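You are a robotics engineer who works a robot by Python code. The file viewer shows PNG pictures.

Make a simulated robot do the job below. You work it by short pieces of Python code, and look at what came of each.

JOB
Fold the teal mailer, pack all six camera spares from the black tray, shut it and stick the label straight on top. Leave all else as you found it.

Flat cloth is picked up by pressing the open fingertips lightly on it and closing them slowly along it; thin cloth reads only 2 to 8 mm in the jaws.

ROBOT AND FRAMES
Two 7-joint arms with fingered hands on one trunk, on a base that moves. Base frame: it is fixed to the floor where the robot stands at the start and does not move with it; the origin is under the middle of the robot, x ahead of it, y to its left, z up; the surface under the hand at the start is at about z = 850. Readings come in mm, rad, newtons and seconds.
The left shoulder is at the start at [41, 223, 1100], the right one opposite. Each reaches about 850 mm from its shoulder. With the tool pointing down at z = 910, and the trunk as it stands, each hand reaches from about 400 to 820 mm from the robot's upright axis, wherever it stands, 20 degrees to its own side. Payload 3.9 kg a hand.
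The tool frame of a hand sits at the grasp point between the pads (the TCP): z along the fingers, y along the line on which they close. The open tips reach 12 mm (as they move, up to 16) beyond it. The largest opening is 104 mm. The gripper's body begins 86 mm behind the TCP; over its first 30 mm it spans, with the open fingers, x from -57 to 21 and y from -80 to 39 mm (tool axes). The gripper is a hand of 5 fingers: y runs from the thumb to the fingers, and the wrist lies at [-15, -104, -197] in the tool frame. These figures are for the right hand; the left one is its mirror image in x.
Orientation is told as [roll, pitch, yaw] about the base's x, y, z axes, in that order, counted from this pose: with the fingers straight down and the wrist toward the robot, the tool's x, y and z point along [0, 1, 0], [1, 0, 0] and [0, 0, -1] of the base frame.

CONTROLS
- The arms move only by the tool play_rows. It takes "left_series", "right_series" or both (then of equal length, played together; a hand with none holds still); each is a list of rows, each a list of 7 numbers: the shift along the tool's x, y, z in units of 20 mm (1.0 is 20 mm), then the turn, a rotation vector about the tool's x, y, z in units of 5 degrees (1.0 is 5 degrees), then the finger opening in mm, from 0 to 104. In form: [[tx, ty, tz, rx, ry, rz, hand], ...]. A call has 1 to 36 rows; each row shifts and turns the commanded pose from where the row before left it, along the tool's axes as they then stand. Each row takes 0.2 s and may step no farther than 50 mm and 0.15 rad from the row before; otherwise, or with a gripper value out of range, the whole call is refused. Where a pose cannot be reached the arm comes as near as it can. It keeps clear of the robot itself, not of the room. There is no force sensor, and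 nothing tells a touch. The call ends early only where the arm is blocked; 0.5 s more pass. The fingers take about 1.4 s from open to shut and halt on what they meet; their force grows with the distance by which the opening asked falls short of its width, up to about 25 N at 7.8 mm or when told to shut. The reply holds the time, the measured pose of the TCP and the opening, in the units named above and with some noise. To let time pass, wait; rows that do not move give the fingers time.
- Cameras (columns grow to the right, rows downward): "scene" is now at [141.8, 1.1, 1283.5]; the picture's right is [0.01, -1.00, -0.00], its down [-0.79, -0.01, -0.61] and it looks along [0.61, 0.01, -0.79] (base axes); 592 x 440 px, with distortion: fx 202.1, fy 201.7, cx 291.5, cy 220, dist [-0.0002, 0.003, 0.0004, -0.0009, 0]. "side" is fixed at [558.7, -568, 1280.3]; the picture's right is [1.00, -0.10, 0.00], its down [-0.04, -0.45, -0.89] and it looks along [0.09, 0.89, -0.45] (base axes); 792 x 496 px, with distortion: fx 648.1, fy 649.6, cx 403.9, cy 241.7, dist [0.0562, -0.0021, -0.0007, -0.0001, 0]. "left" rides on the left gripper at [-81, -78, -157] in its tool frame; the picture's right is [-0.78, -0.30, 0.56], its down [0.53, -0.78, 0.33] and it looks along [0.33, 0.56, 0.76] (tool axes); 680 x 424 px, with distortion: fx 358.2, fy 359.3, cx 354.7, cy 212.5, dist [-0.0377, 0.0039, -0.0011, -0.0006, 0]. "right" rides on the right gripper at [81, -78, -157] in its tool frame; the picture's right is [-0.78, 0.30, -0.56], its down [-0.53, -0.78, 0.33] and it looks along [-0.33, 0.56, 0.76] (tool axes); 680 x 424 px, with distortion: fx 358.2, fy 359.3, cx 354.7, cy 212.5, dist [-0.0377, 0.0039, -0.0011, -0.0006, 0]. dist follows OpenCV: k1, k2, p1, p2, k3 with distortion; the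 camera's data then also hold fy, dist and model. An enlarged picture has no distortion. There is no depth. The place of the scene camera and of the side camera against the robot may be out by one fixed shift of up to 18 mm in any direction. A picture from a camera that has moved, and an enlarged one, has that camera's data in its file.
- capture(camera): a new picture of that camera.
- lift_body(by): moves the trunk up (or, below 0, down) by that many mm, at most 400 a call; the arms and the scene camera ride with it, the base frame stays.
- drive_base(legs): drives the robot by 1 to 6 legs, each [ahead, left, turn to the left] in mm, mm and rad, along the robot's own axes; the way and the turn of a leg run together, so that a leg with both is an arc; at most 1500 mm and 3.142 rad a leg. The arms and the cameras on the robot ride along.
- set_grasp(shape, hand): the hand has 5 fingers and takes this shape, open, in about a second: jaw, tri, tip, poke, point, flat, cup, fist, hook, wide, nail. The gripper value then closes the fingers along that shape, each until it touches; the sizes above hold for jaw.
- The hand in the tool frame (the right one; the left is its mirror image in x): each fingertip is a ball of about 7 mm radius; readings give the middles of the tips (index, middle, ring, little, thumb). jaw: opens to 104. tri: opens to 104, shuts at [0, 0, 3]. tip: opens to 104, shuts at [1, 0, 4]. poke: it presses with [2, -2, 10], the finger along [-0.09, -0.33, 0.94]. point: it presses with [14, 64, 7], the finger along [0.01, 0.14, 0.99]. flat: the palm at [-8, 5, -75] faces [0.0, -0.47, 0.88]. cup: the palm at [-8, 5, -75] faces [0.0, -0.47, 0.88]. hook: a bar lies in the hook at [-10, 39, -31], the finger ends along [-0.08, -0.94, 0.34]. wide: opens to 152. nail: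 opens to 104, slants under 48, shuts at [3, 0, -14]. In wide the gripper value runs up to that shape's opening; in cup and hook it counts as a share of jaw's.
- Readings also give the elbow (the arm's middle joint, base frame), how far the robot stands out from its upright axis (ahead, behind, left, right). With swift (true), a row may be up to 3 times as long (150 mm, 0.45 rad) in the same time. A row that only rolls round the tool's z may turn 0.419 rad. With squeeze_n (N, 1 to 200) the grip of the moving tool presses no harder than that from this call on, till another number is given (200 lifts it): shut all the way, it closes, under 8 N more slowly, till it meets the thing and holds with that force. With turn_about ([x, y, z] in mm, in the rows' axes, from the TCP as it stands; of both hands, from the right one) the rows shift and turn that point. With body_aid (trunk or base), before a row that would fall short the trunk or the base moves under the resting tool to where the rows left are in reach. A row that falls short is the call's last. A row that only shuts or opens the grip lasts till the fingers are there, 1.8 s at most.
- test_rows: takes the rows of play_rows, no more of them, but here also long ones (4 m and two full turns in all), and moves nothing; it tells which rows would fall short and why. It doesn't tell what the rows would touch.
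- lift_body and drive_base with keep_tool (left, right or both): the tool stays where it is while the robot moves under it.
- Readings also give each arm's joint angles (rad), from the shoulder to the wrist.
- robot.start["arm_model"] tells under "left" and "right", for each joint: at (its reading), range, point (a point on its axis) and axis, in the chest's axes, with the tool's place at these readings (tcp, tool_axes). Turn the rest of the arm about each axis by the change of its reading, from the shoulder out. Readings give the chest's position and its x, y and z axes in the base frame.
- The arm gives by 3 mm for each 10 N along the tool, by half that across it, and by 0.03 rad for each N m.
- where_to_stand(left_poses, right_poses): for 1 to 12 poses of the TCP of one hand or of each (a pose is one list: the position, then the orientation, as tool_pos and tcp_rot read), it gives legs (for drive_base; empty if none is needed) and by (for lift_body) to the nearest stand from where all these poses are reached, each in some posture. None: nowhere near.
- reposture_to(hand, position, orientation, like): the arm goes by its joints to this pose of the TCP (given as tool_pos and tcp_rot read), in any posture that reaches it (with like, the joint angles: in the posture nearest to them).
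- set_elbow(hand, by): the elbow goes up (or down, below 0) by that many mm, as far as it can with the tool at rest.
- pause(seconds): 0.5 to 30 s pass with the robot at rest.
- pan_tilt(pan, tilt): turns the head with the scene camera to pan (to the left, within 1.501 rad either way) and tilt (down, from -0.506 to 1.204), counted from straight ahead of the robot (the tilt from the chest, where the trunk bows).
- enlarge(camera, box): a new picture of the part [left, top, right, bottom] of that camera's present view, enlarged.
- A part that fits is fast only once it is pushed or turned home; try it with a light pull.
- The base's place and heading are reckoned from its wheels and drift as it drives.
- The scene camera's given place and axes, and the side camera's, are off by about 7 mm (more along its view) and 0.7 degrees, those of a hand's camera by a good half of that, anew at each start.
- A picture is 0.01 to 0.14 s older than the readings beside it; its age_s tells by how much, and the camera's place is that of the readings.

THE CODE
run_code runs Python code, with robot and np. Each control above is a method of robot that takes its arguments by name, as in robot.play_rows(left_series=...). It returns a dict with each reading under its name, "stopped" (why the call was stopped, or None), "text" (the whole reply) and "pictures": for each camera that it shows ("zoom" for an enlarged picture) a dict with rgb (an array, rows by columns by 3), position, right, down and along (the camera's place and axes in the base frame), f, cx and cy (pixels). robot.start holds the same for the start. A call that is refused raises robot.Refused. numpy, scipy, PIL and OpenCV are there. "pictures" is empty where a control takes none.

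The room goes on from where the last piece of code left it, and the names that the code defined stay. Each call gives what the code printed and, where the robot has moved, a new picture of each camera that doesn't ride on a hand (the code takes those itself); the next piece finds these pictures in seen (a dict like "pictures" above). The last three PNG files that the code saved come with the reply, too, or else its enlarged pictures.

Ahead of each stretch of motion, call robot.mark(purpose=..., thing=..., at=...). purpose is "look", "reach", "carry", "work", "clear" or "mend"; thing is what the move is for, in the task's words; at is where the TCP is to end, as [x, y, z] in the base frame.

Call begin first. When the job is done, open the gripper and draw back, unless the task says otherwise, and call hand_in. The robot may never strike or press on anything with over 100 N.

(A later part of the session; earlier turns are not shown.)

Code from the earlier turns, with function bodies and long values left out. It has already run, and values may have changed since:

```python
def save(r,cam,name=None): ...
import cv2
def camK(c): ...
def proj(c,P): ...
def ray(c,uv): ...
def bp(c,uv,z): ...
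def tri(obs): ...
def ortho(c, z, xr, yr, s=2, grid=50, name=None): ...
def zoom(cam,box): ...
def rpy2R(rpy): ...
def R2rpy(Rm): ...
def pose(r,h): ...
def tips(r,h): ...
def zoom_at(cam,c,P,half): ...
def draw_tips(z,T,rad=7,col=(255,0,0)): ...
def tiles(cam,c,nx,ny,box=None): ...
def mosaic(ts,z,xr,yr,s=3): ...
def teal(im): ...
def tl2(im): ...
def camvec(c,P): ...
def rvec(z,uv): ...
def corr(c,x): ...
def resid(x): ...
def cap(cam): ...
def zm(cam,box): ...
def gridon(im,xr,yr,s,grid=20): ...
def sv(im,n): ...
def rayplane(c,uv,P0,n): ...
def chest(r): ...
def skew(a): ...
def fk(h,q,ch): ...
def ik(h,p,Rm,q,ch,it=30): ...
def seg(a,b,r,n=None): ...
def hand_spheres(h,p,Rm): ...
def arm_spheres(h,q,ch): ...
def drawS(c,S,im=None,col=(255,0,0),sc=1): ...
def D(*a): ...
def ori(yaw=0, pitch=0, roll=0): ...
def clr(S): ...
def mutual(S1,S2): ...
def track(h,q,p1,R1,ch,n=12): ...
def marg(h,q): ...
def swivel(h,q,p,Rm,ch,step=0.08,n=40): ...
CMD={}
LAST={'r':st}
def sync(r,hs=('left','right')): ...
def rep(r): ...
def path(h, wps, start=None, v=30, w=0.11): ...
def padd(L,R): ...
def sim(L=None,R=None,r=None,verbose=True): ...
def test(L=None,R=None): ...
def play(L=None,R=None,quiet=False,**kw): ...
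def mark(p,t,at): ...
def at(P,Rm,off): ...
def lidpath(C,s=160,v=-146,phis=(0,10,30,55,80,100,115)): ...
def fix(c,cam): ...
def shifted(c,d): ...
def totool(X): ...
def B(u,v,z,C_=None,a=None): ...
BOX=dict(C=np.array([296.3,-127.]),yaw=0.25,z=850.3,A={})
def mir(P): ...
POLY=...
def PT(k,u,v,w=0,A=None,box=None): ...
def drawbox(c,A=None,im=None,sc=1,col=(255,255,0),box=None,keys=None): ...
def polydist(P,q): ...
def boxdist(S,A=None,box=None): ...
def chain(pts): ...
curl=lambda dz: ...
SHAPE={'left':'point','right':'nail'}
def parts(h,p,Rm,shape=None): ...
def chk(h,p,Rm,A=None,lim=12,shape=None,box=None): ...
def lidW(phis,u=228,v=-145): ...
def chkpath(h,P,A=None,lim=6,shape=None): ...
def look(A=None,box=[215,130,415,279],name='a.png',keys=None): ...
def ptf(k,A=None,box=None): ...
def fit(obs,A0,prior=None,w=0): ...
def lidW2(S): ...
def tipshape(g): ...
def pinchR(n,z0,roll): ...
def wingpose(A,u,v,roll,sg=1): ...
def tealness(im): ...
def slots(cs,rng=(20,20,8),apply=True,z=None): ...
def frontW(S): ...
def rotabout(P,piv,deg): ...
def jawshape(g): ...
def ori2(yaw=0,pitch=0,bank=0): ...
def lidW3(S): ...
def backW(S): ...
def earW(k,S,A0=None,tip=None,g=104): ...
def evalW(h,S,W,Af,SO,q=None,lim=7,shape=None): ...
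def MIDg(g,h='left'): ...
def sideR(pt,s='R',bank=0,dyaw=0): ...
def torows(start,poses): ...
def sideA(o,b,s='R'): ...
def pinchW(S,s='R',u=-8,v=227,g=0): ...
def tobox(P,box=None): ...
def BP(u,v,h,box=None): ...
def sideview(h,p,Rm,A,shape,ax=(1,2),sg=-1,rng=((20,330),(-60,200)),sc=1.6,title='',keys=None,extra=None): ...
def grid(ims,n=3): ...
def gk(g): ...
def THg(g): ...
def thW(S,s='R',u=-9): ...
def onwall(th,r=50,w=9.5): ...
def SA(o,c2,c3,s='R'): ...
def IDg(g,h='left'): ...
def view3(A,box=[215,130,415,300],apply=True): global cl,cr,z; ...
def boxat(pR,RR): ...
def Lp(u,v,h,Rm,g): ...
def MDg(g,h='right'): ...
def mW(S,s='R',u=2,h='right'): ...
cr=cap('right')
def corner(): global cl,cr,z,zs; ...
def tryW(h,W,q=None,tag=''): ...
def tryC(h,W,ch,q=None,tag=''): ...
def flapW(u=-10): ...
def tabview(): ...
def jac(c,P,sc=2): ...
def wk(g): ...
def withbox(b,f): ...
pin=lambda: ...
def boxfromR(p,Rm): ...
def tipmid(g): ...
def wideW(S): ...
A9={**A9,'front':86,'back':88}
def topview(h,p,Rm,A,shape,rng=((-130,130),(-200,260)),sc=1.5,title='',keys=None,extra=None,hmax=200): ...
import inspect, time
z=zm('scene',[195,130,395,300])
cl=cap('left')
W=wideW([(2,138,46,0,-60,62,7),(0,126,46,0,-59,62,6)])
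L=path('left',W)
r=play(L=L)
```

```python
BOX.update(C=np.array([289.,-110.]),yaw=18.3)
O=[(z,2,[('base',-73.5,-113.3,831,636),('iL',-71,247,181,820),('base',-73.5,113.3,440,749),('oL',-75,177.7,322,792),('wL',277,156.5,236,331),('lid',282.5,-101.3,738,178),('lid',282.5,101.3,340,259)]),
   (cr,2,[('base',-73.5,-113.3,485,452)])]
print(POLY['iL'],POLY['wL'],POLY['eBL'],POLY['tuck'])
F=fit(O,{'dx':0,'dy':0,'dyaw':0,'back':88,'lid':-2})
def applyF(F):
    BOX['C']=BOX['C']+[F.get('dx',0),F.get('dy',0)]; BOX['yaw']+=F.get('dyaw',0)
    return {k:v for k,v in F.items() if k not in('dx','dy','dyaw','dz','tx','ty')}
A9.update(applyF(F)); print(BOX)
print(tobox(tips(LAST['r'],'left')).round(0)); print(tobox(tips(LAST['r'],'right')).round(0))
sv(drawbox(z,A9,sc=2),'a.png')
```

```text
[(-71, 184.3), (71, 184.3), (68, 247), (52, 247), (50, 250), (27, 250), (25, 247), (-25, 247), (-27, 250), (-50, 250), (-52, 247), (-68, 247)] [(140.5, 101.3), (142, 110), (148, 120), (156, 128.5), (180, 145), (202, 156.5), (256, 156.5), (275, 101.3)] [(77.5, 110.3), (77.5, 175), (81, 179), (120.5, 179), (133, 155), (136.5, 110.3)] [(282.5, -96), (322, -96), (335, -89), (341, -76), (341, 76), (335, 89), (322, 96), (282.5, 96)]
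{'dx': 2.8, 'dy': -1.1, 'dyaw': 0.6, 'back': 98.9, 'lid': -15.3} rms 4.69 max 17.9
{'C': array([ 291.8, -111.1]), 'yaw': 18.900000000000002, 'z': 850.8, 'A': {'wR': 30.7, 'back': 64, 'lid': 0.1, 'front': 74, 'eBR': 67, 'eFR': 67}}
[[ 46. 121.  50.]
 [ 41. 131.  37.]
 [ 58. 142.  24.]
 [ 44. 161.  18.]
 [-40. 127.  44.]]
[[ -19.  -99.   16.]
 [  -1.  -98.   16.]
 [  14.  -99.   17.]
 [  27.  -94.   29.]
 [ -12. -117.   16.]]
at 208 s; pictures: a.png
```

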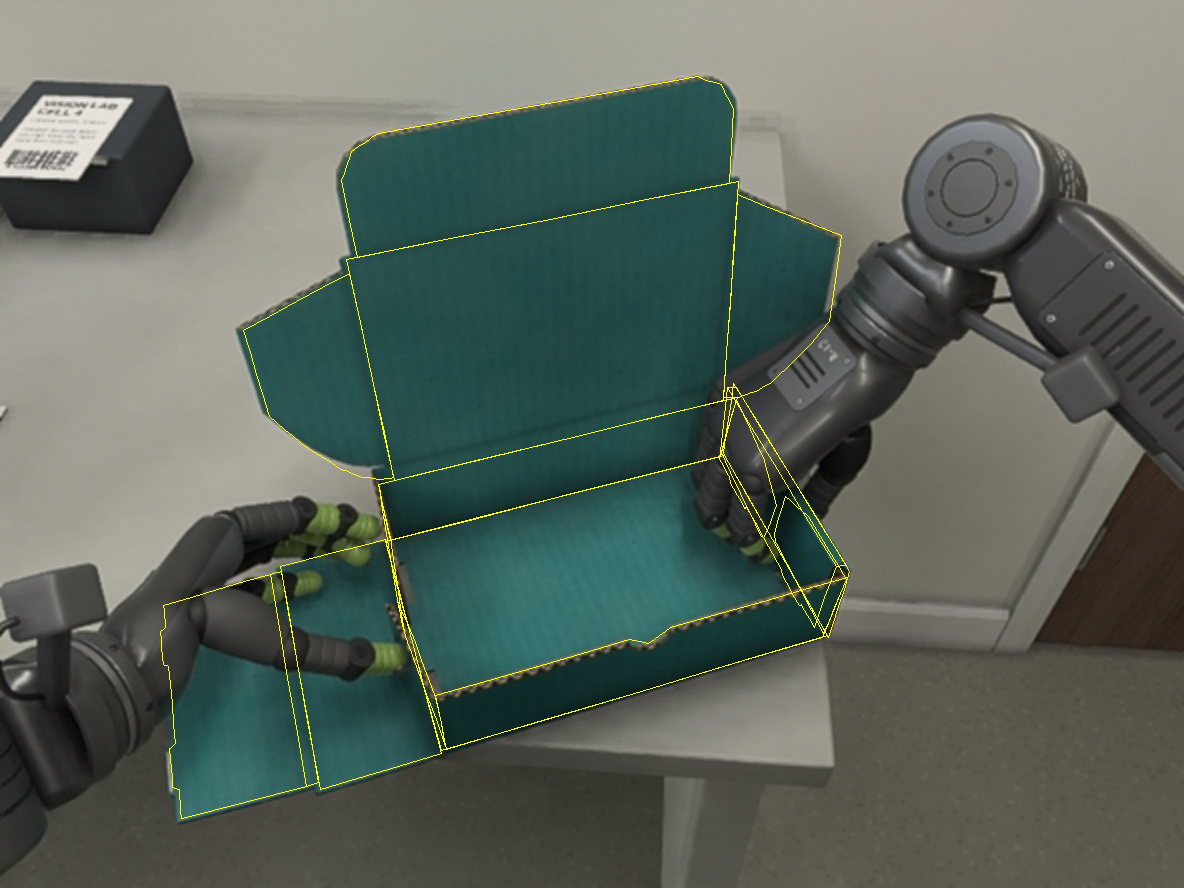

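```python
O=[(z,2,[('base',-73.5,-113.3,831,636),('iL',-68,247,181,820),('base',-73.5,113.3,440,749),('oL',-75,177.7,322,792),('wL',256,156.5,236,331),('lid',282.5,-101.3,738,178),('lid',282.5,101.3,340,259),('back',138.5,110.3,371,467)]),
   (cr,2,[('base',-73.5,-113.3,485,452)])]
F=fit(O,{'dx':0,'dy':0,'dyaw':0,'back':88,'lid':-2})
A9.update(applyF(F)); print(BOX)
print(tobox(tips(LAST['r'],'left')).round(0))
W=wideW([(-2,112,46,2,-58,62,4),(-2,97,45,2,-56,62,5),(-2,96,45,2,-56,62,12)])
L=path('left',W)
sim(L)
for p,Rm,g,*_ in W: print(chk('left',p,Rm,{**A9,'eFL':125,'eBL':125},6,'w78'))
```

```text
{'dx': -0.4, 'dy': 0.8, 'dyaw': 0.4, 'back': 86.6, 'lid': 3.0} rms 1.18 max 3.1
{'C': array([ 291.4, -110.3]), 'yaw': 19.3, 'z': 850.8, 'A': {'wR': 30.7, 'back': 64, 'lid': 0.1, 'front': 74, 'eBR': 67, 'eFR': 67}}
[[ 47. 120.  50.]
 [ 42. 130.  37.]
 [ 60. 141.  24.]
 [ 46. 160.  18.]
 [-39. 126.  44.]]
sim rows 21 card,wall,table,jointmargin,err {'left': [203.0, 570.0, 36.0, 0.25, 0.1], 'right': [481.0, 387.0, 79.0, 0.36, 0.0]} mutual 216
[]
['index[18/18]-eBL -0', 'thumb[20/20]-eFL -3']
['index[18/18]-eBL -1', 'mid[21/21]-eBL 6', 'thumb[20/20]-eFL -4']
at 208 s; pictures: none, as the robot has not moved
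```

```python
W=wideW([(0,112,46,3,-58,62,3),(0,97,45,4,-56,62,4),(0,96,45,4,-56,62,12)])
L=path('left',W)
mark('work','left ears of the mailer',W[-1][0])
r=play(L=L)
A9.update(eFL=125,eBL=125)
view3(A9,[195,130,395,300],apply=False)
```

```text
t 211.9 stopped None
  left [259.6 -17.8 896.3] err [ 0.8 -0.2 -1. ] [-0.3 -0.4  0.4] g 58.5 q [0.44, 0.87, -0.95, 2.27, -0.02, -0.88, 2.15] clr (224, 572, 38)
  right [ 314.9 -217.2  868.9] err [0.1 0.7 2.7] [-0.  -0.2  0.1] g 10.6 q [1.02, 0.45, -0.85, 1.31, 1.52, -1.64, -1.28] clr (482, 385, 79)
base pose [ 292.9 -112.6   18.5] score 11.8
R tips [[-19.0, -98.0, 16.0], [-3.0, -99.0, 17.0], [14.0, -98.0, 18.0], [28.0, -94.0, 30.0], [-12.0, -117.0, 17.0]]
L tips [[36.0, 95.0, 48.0], [37.0, 103.0, 35.0], [60.0, 117.0, 22.0], [39.0, 134.0, 18.0], [-37.0, 93.0, 44.0]]
at 212 s; pictures: scene, side, a.png, b.png, c.png
```

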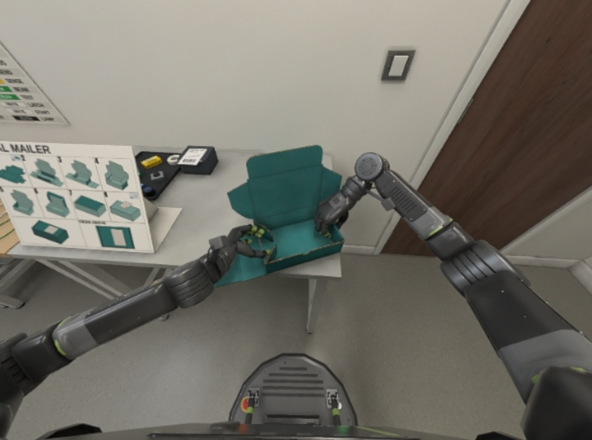

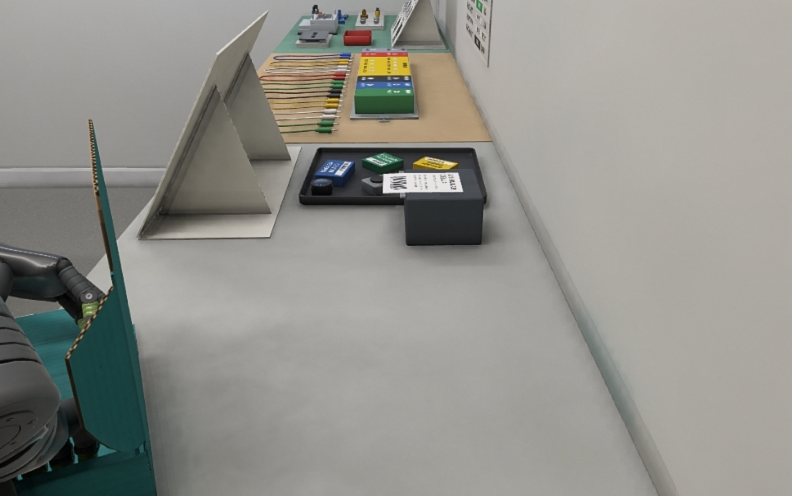

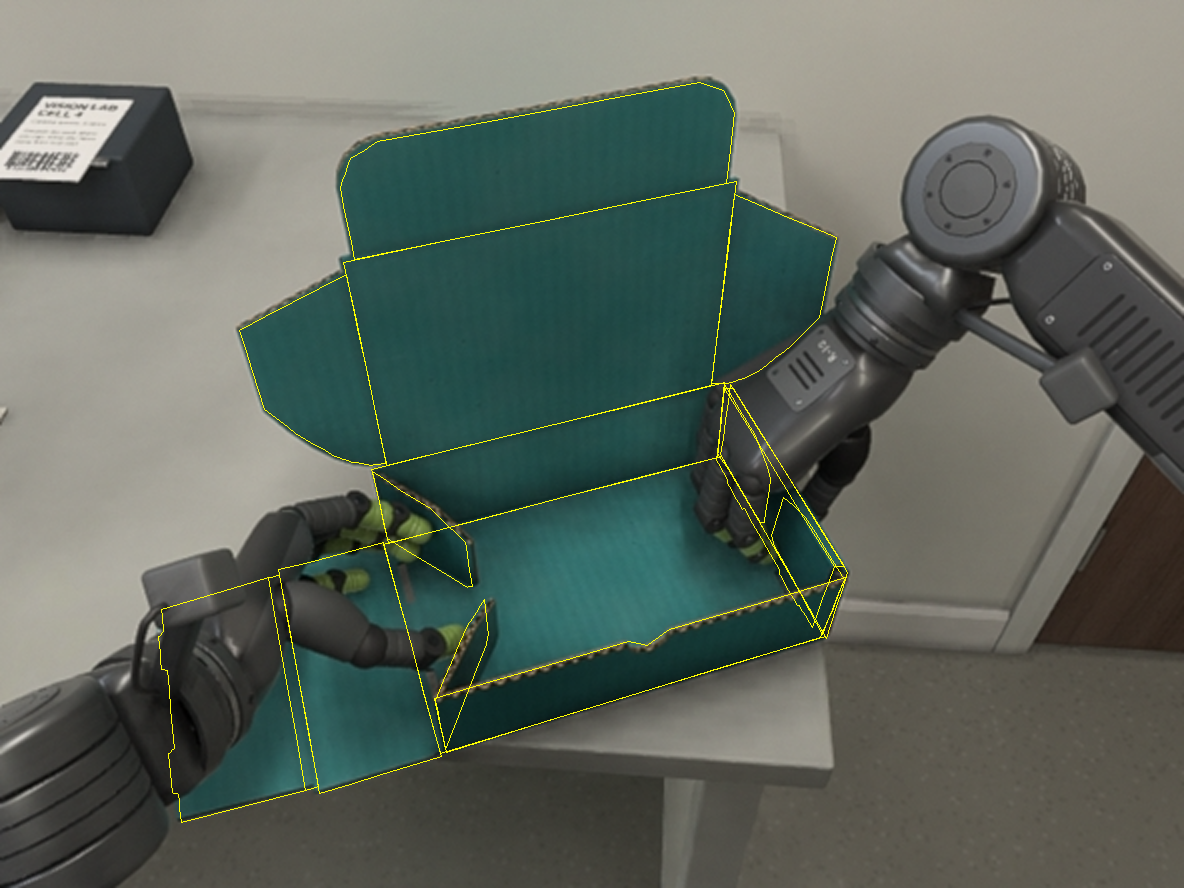

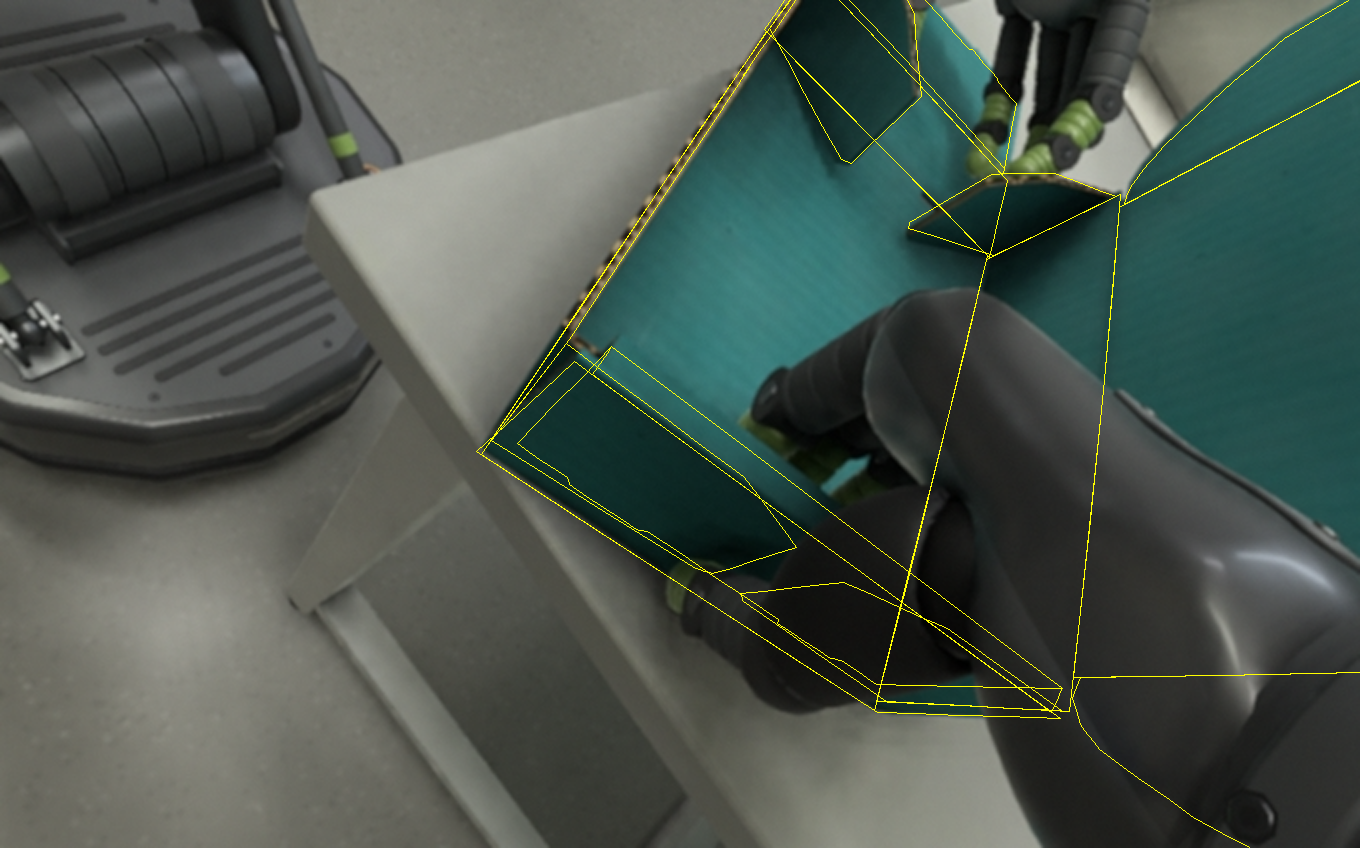

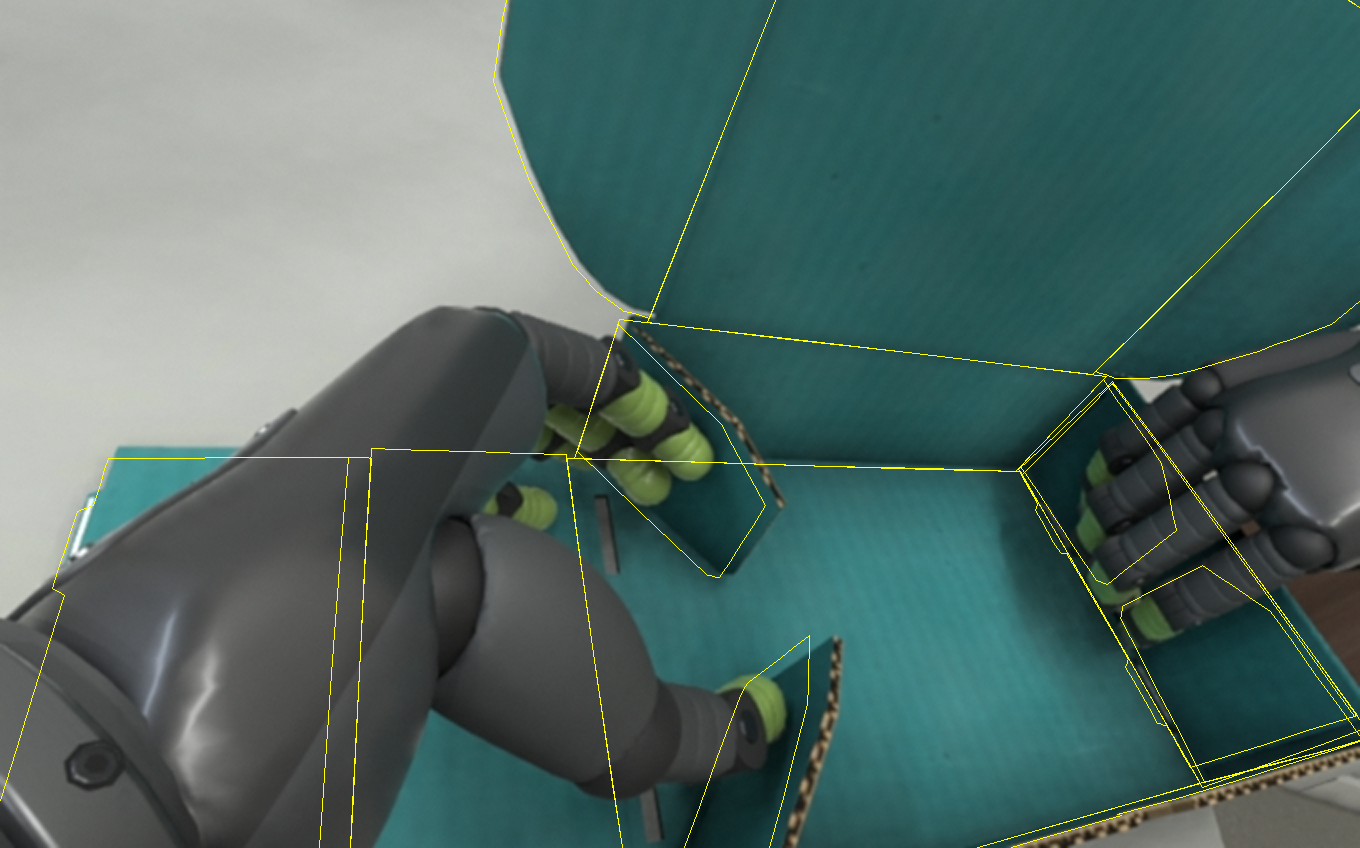

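```python
BOX.update(C=np.array([292.4,-112.0]),yaw=18.7)
PK=np.array([-2,-2,10.]); PKd=np.array([0.09,-0.33,0.94])
rr=LAST['r']; ch=chest(rr)
pR,RRr=pose(rr,'right'); SOR=np.vstack([arm_spheres('right',np.array(rr['right_joint angles']),ch)]+list(parts('right',pR,RRr,'j5').values()))
for yw in (0,-15,-30,-45):
  for pt in (-19,-28):
    for bk in (0,-8):
        Rm=ori2(BOX['yaw']+yw,pt,bk); p=at(BP(-55,-107,68),Rm,PK)
        q,e,_=track('left',np.array(rr['left_joint angles']),p,Rm,ch,20)
        SL_=np.vstack([arm_spheres('left',q,ch)]); 
        fin=np.vstack([v for k,v in parts('left',p,Rm,'j0').items() if k in('index',)])
        print(yw,pt,bk,'finger dir',(Rm@PKd).round(2),q.round(2),round(e),marg('left',q).min().round(2),mutual(SL_,SOR),mutual(fin,SOR))
```

```text
0 -19 0 finger dir [-0.03  0.08 -1.  ] [ 0.79 -0.31 -1.15  1.54 -0.45 -1.98  1.25] 0 0.03 1 -6
0 -19 -8 finger dir [ 0.01 -0.05 -1.  ] [ 0.88 -0.21 -1.26  1.64 -0.26 -1.98  1.5 ] 0 0.03 22 -6
0 -28 0 finger dir [ 0.11  0.13 -0.98] [ 0.81 -0.29 -1.29  1.54 -0.52 -1.98  1.33] 0 0.03 -4 1
0 -28 -8 finger dir [ 0.16  0.   -0.99] [ 0.87 -0.22 -1.36  1.62 -0.42 -1.98  1.53] 0 0.03 16 1
-15 -19 0 finger dir [-0.01  0.09 -1.  ] [ 1.06 -0.1  -1.39  1.71  0.02 -1.88  1.43] 0 0.13 29 -5
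-15 -19 -8 finger dir [-0.   -0.05 -1.  ] [ 1.01 -0.04 -1.36  1.79 -0.02 -1.8   1.51] 0 0.2 30 -6
-15 -28 0 finger dir [ 0.14  0.1  -0.98] [ 0.99 -0.1  -1.44  1.74 -0.21 -1.87  1.42] 0 0.14 39 3
-15 -28 -8 finger dir [ 0.15 -0.04 -0.99] [ 0.93 -0.05 -1.41  1.8  -0.26 -1.8   1.5 ] 0 0.2 40 1
-30 -19 0 finger dir [ 0.01  0.09 -1.  ] [ 1.09  0.03 -1.41  1.83  0.12 -1.65  1.32] 0 0.35 29 -3
-30 -19 -8 finger dir [-0.02 -0.05 -1.  ] [ 1.05  0.1  -1.37  1.88  0.11 -1.56  1.39] 0 0.44 29 -6
-30 -28 0 finger dir [ 0.16  0.06 -0.98] [ 1.    0.05 -1.44  1.88 -0.13 -1.63  1.32] 0 0.37 38 4
-30 -28 -8 finger dir [ 0.14 -0.08 -0.99] [ 0.96  0.1  -1.4   1.92 -0.14 -1.55  1.41] 0 0.46 36 1
-45 -19 0 finger dir [ 0.03  0.08 -1.  ] [ 1.15  0.16 -1.43  1.9   0.25 -1.38  1.2 ] 0 0.56 26 0
-45 -19 -8 finger dir [-0.03 -0.04 -1.  ] [ 1.12  0.22 -1.4   1.92  0.28 -1.27  1.26] 0 0.6 24 -5
-45 -28 0 finger dir [ 0.17  0.01 -0.98] [ 1.05  0.2  -1.44  1.95 -0.   -1.34  1.23] 0 0.56 32 6
-45 -28 -8 finger dir [ 0.11 -0.11 -0.99] [ 1.02  0.25 -1.41  1.97  0.02 -1.25  1.31] 0 0.55 29 2
at 212 s; pictures: none, as the robot has not moved
```

```python
Rp=ori2(BOX['yaw']-35,-28,-4)
Rm1=ori2(BOX['yaw']-8,-8,-40)
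W=wideW([(0,118,58,2,-55,64,2)])+[(BP(-15,105,125),Rm1,64,3)]
L=path('left',W); sim(L)
for p,Rm,g in L: print(tobox(p).round(0),chk('left',p,Rm,{**A9,'eFL':85,'eBL':85},4,'w72'))
mark('clear','left ears of the mailer',W[-1][0])
r=play(L=L)
r=robot.set_grasp(shape='poke',hand='left'); print(r['text']); LAST['r']=r
```

```text
sim rows 5 card,wall,table,jointmargin,err {'left': [214.0, 571.0, 44.0, 0.07, 0.0], 'right': [482.0, 385.0, 79.0, 0.37, 0.0]} mutual 224
[[  0. 112.  51.]] ['index[17/18]-eBL -7', 'mid[20/20]-eBL -2', 'thumb[19/20]-eFL -10']
[[ -0. 120.  59.]] ['index[18/18]-eBL -5', 'thumb[20/20]-eFL -5']
[[ -5. 117.  79.]] ['mid[20/20]-eBL 4']
[[-11. 111. 106.]] []
[[-15. 105. 125.]] []
t 213.9 stopped None
  left [244.2 -16.  973.4] err [-0.3  1.4 -2.4] [ 0.  -0.2  0.1] g 62.6 q [0.82, 0.88, -1.02, 2.44, 0.36, -1.27, 1.86] clr (224, 579, 141)
  right [ 314.7 -216.8  868.9] err [-0.1  1.1  2.7] [ 0.  -0.1  0.1] g 10.6 q [1.02, 0.45, -0.85, 1.31, 1.52, -1.64, -1.28] clr (482, 385, 79)
clock: 215.5
left_tool_pos: [245.4, -17.4, 973.7]
left_tcp_rot: [-0.702, -0.111, 0.278]
left_grip_width: 0.0
left_shape: poke
left_fingertips: [[-3.0, -5.2, 0.8], [8.8, -3.0, -44.6], [25.8, -6.2, -52.5], [37.5, -8.2, -56.9], [-16.7, 4.4, -35.8]]
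left_joint angles: [0.819, 0.885, -1.014, 2.44, 0.36, -1.267, 1.855]
left_elbow: [14.7, 366.5, 1026.7]
right_tool_pos: [315.1, -218.4, 868.9]
right_tcp_rot: [-0.002, 0.053, 1.957]
right_grip_width: 10.6
right_shape: jaw
right_fingertips: [[4.8, 10.9, 2.1], [-10.5, 9.5, 0.8], [-26.7, 8.4, 0.6], [-41.8, 12.5, -12.0], [-0.1, -8.4, 2.4]]
right_joint angles: [1.016, 0.45, -0.852, 1.314, 1.515, -1.641, -1.276]
right_elbow: [107.3, -451.1, 1013.6]
trunk travel left (down, up): [-289.0, 102.0]
robot x, y, heading: [-173.8, -100.3, -0.004]
stands out: [593.0, 373.0, 541.0, 432.0]
chest position: [-189.1, -100.5, 1174.9]
chest axes: [[0.9992, -0.0011, -0.0393], [0.001, 1.0, -0.0005], [0.0393, 0.0004, 0.9992]]
head pan, tilt: [0.009, 0.801]
at 216 s; pictures: scene, side
```

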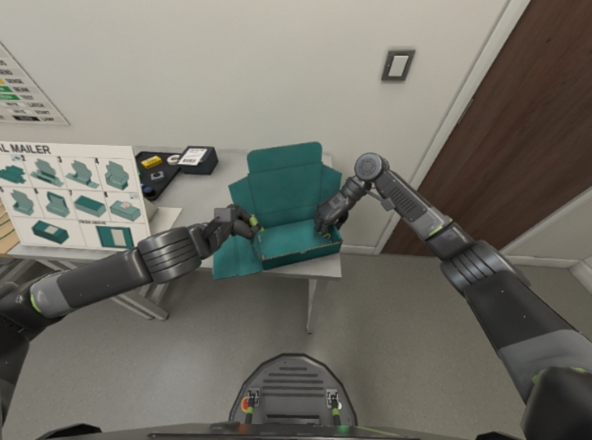

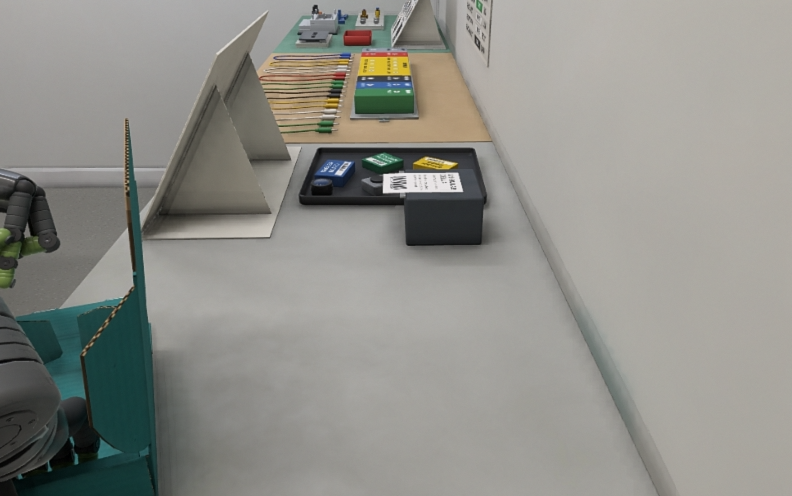

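```python
SHAPE['left']='j0'; CMD['left'][2]=0.0
A9.update(eFL=80,eBL=80)
view3(A9,[195,130,395,300],apply=False)
```

```text
base pose [ 296.7 -107.8   15.2] score 12.9
R tips [[-18.0, -98.0, 15.0], [-3.0, -98.0, 17.0], [14.0, -98.0, 17.0], [28.0, -92.0, 30.0], [-12.0, -117.0, 16.0]]
L tips [[-20.0, 102.0, 124.0], [-19.0, 140.0, 151.0], [-20.0, 159.0, 145.0], [-21.0, 170.0, 141.0], [-14.0, 115.0, 161.0]]
at 216 s; pictures: a.png, b.png, c.png
```

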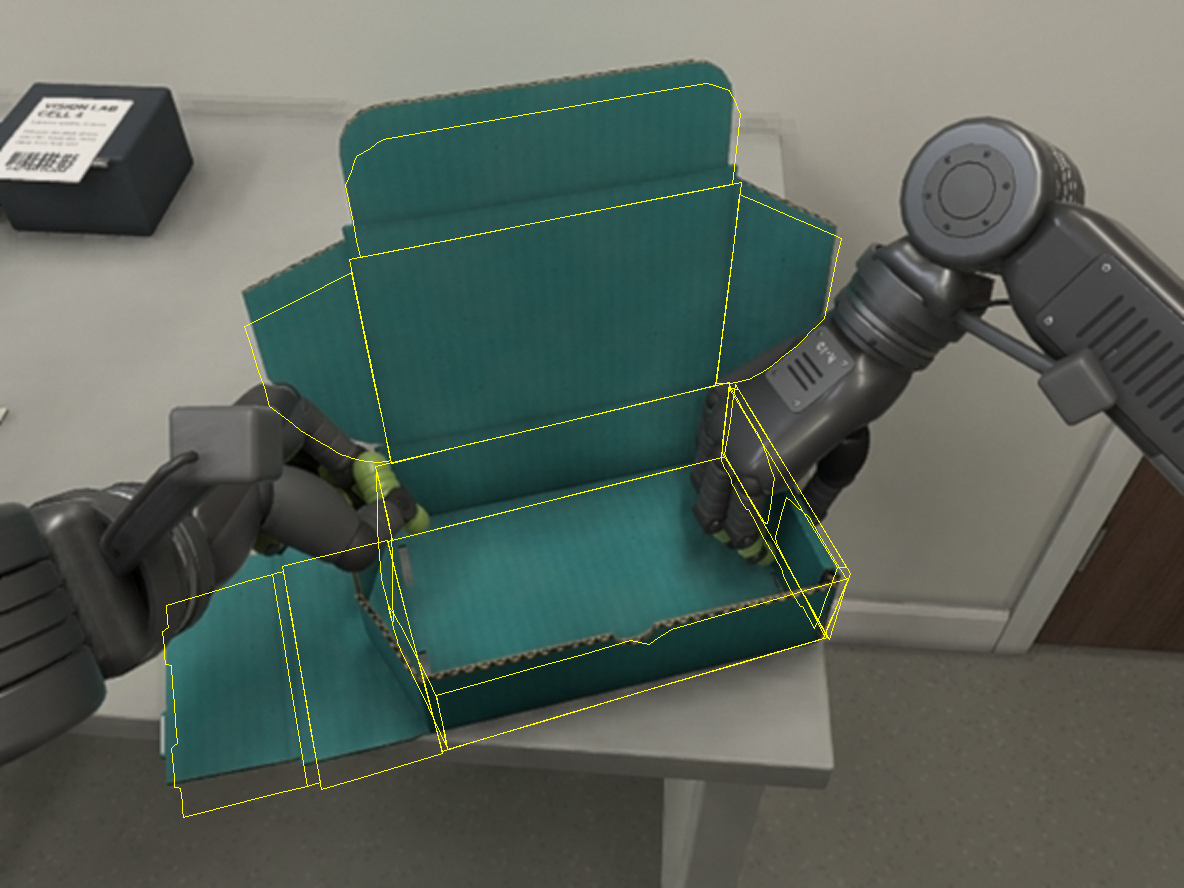

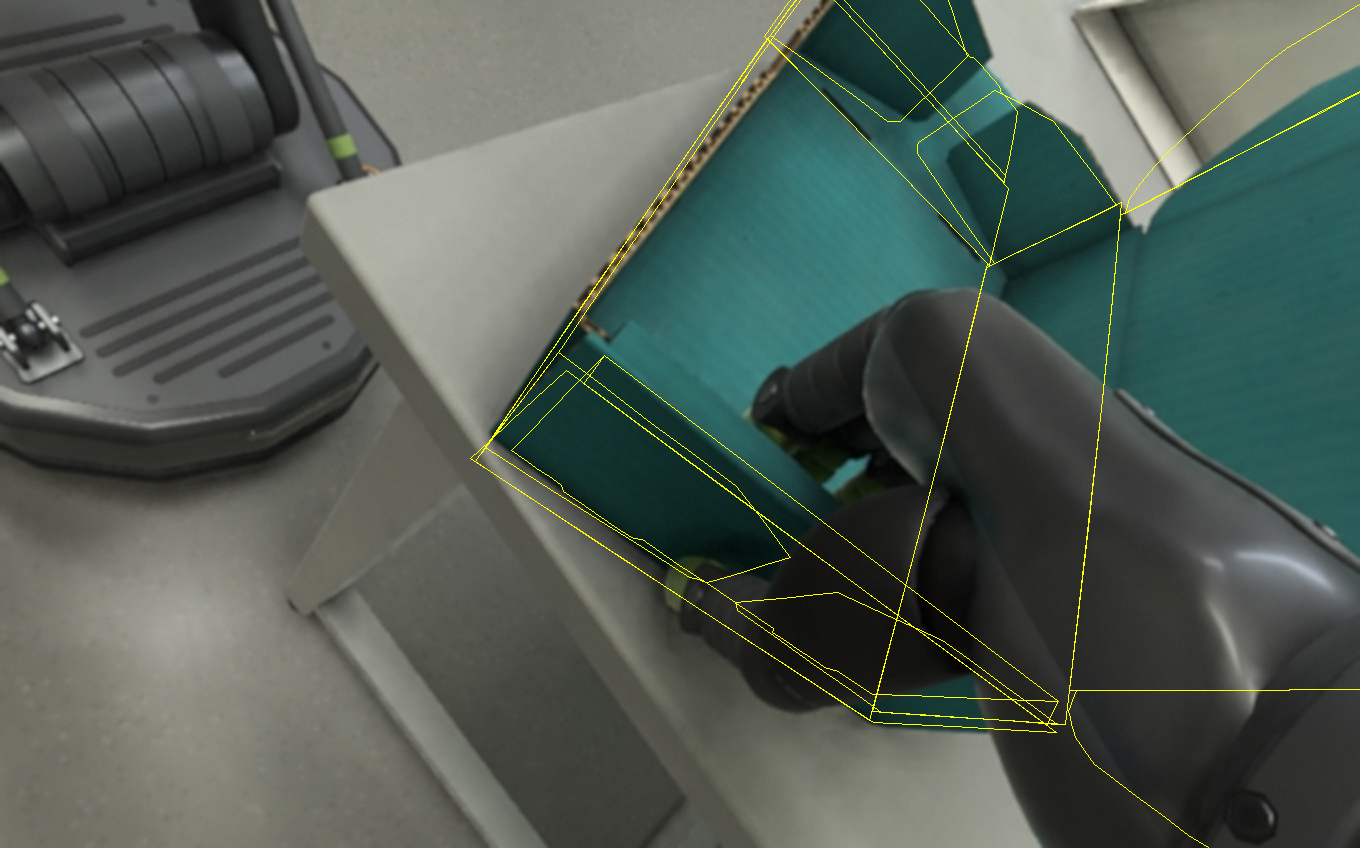

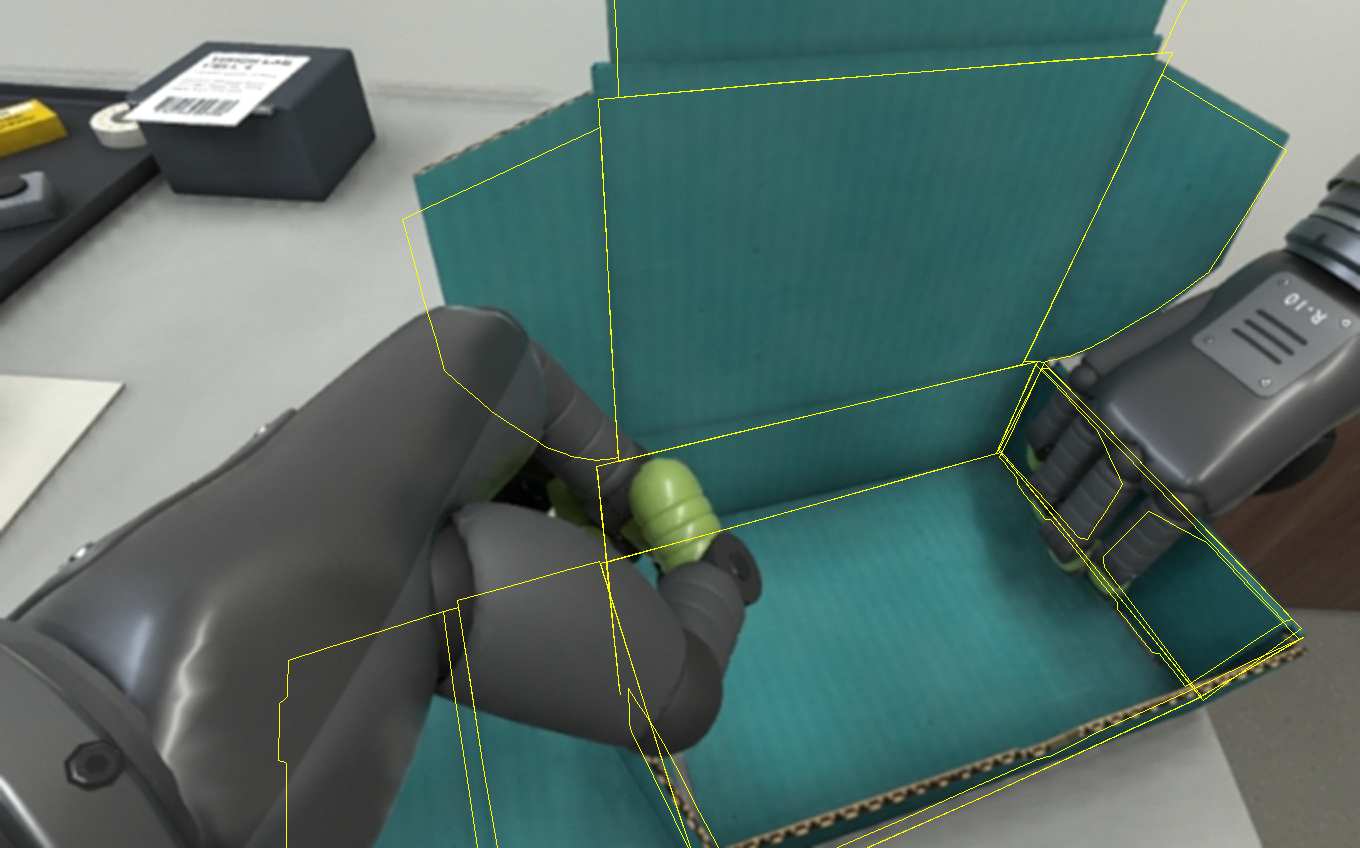

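```python
BOX.update(C=np.array([296.7,-107.8]),yaw=15.2)
O=[(z,2,[('base',-73.5,-113.3,824,634),('iL',-68,247,168,786),('base',-73.5,113.3,432,733),('wL',256,156.5,243,292),('lid',282.5,-101.3,735,165),('lid',282.5,101.3,344,227),('eFL',-120.5,179,356,594),('front',-138.5,110.3,425,678)]),
   (cr,2,[('base',-73.5,-113.3,489,436),('eBL',120.5,179,1026,101),('eBL',136.5,110.3,1135,228),('eBL',79,177,948,152),('eFL',-120.5,179,990,55),('eFL',-79,177,914,120)])]
F=fit(O,{'dx':0,'dy':0,'dyaw':0,'back':88,'lid':-2,'front':86,'eFL':60,'eBL':60})
A9.update(applyF(F)); print(BOX)
sv(drawbox(z,A9,sc=2),'a.png'); sv(drawbox(cr,A9,sc=2),'b.png')
```

```text
{'dx': 1.4, 'dy': -0.7, 'dyaw': 0.7, 'back': 85.8, 'lid': -2.0, 'front': 85.5, 'eFL': 69.2, 'eBL': 67.8} rms 1.33 max 3.3
{'C': array([ 298.1, -108.5]), 'yaw': 15.899999999999999, 'z': 850.8, 'A': {'wR': 30.7, 'back': 64, 'lid': 0.1, 'front': 74, 'eBR': 67, 'eFR': 67}}
at 216 s; pictures: a.png, b.png
```

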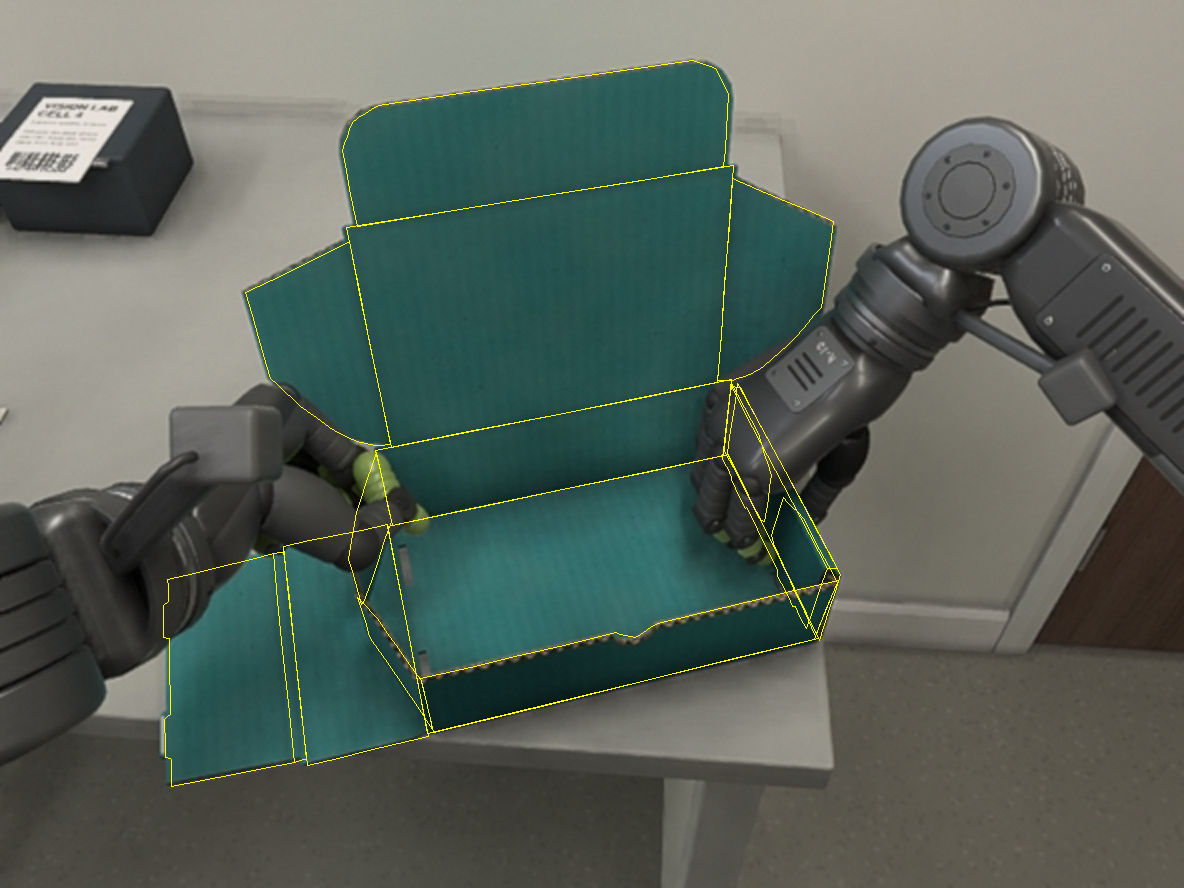

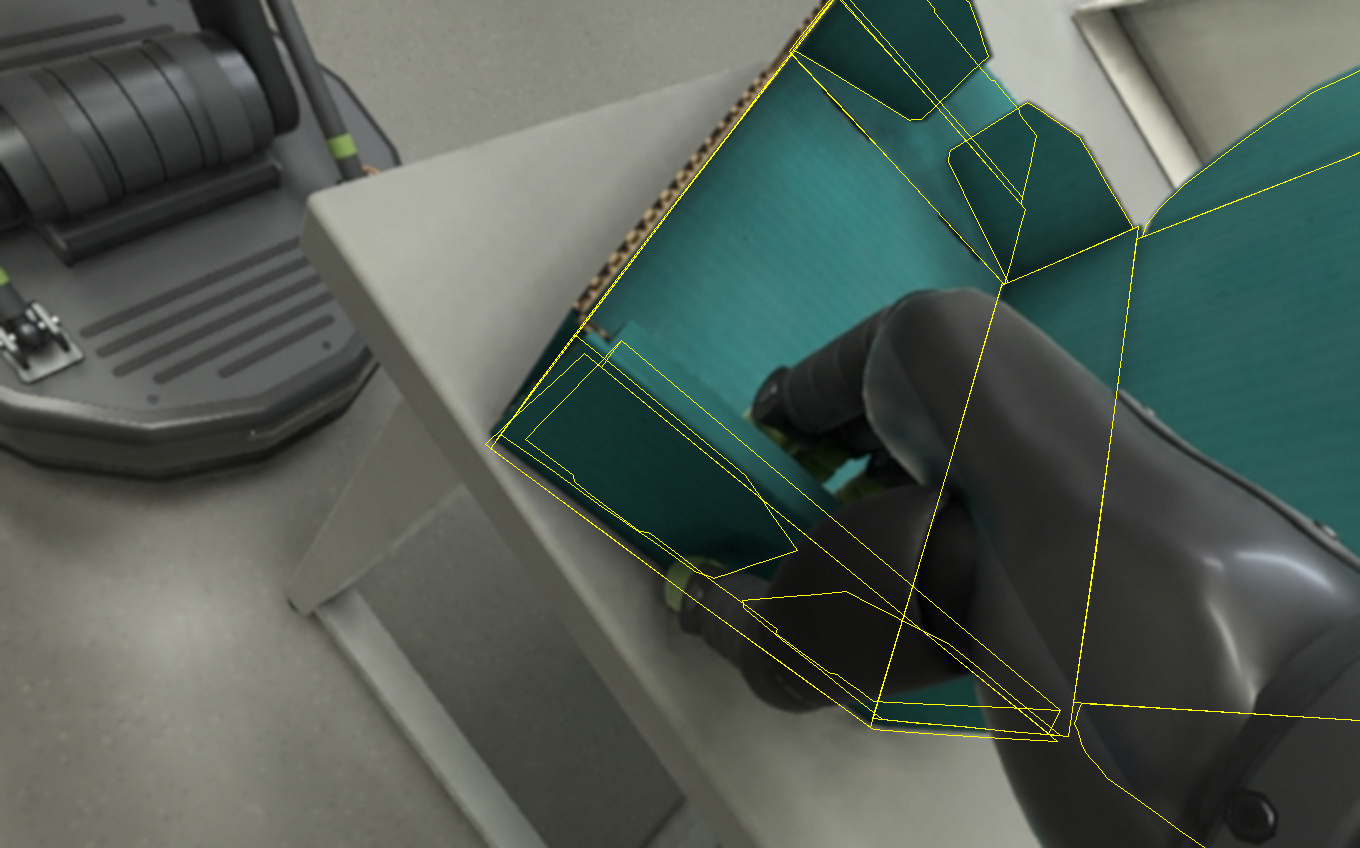

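```python
BOX.update(C=np.array([297.4,-108.0]),yaw=15.5)
PKc=np.array([-3,-5.2,0.8])
Rp=ori2(BOX['yaw']-33,-28,-4)
W=[(at(BP(-45,0,135),ori2(BOX['yaw']-22,-20,-20),PKc),ori2(BOX['yaw']-22,-20,-20),0),(at(BP(-64,-95,108),Rp,PKc),Rp,0),(at(BP(-61,-107.5,88),Rp,PKc),Rp,0,2)]
L=path('left',W); sim(L)
for p,Rm,g in L[::2]+L[-1:]: print(tobox(p).round(0),chk('left',p,Rm,A9,12,'j0'),mutual(parts('left',p,Rm,'j0')['index'],SOR))
mark('reach','top of the right wall of the mailer',W[-1][0])
r=play(L=L)
zs_=zm('scene',[305,205,365,265]); cl=cap('left'); cr=cap('right')
sv(drawbox(zs_,A9,sc=2,keys=['oR','sR','iR']),'a.png'); sv(cv2.resize(cr['rgb'],None,fx=2,fy=2),'b.png'); sv(cv2.resize(cl['rgb'],None,fx=2,fy=2),'c.png')
print(tobox(tips(r,'left')).round(1))
```

```text
sim rows 10 card,wall,table,jointmargin,err {'left': [159.0, 539.0, 143.0, 0.09, 0.0], 'right': [482.0, 385.0, 78.0, 0.37, 0.0]} mutual 45
[[-28.  86. 129.]] [] 146
[[-34.  35. 135.]] [] 99
[[-44. -20. 135.]] [] 53
[[-57. -80. 119.]] [] 12
[[ -57. -104.   99.]] [] 6
[[ -56. -107.   91.]] ['thumb[23/23]-sR 9', 'thumb[23/23]-iR 9'] 4
t 218.4 stopped None
  left [ 273.7 -228.   940.8] err [ 1.4 -1.9 -0.9] [-0.2 -0.2 -0. ] g 0.0 q [1.14, 0.14, -1.51, 1.96, 0.01, -1.51, 1.44] clr (189, 541, 144)
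  right [ 315.2 -218.7  868.8] err [ 0.4 -0.8  2.6] [ 0.2 -0.2  0.2] g 10.6 q [1.02, 0.45, -0.85, 1.32, 1.52, -1.64, -1.27] clr (481, 386, 79)
[[ -55.8 -112.4   87.6]
 [ -70.5  -86.6  127.9]
 [ -66.4  -67.8  132.6]
 [ -63.5  -54.9  137. ]
 [ -74.8 -100.5  125.8]]
at 218 s; pictures: scene, side, a.png, b.png, c.png
```

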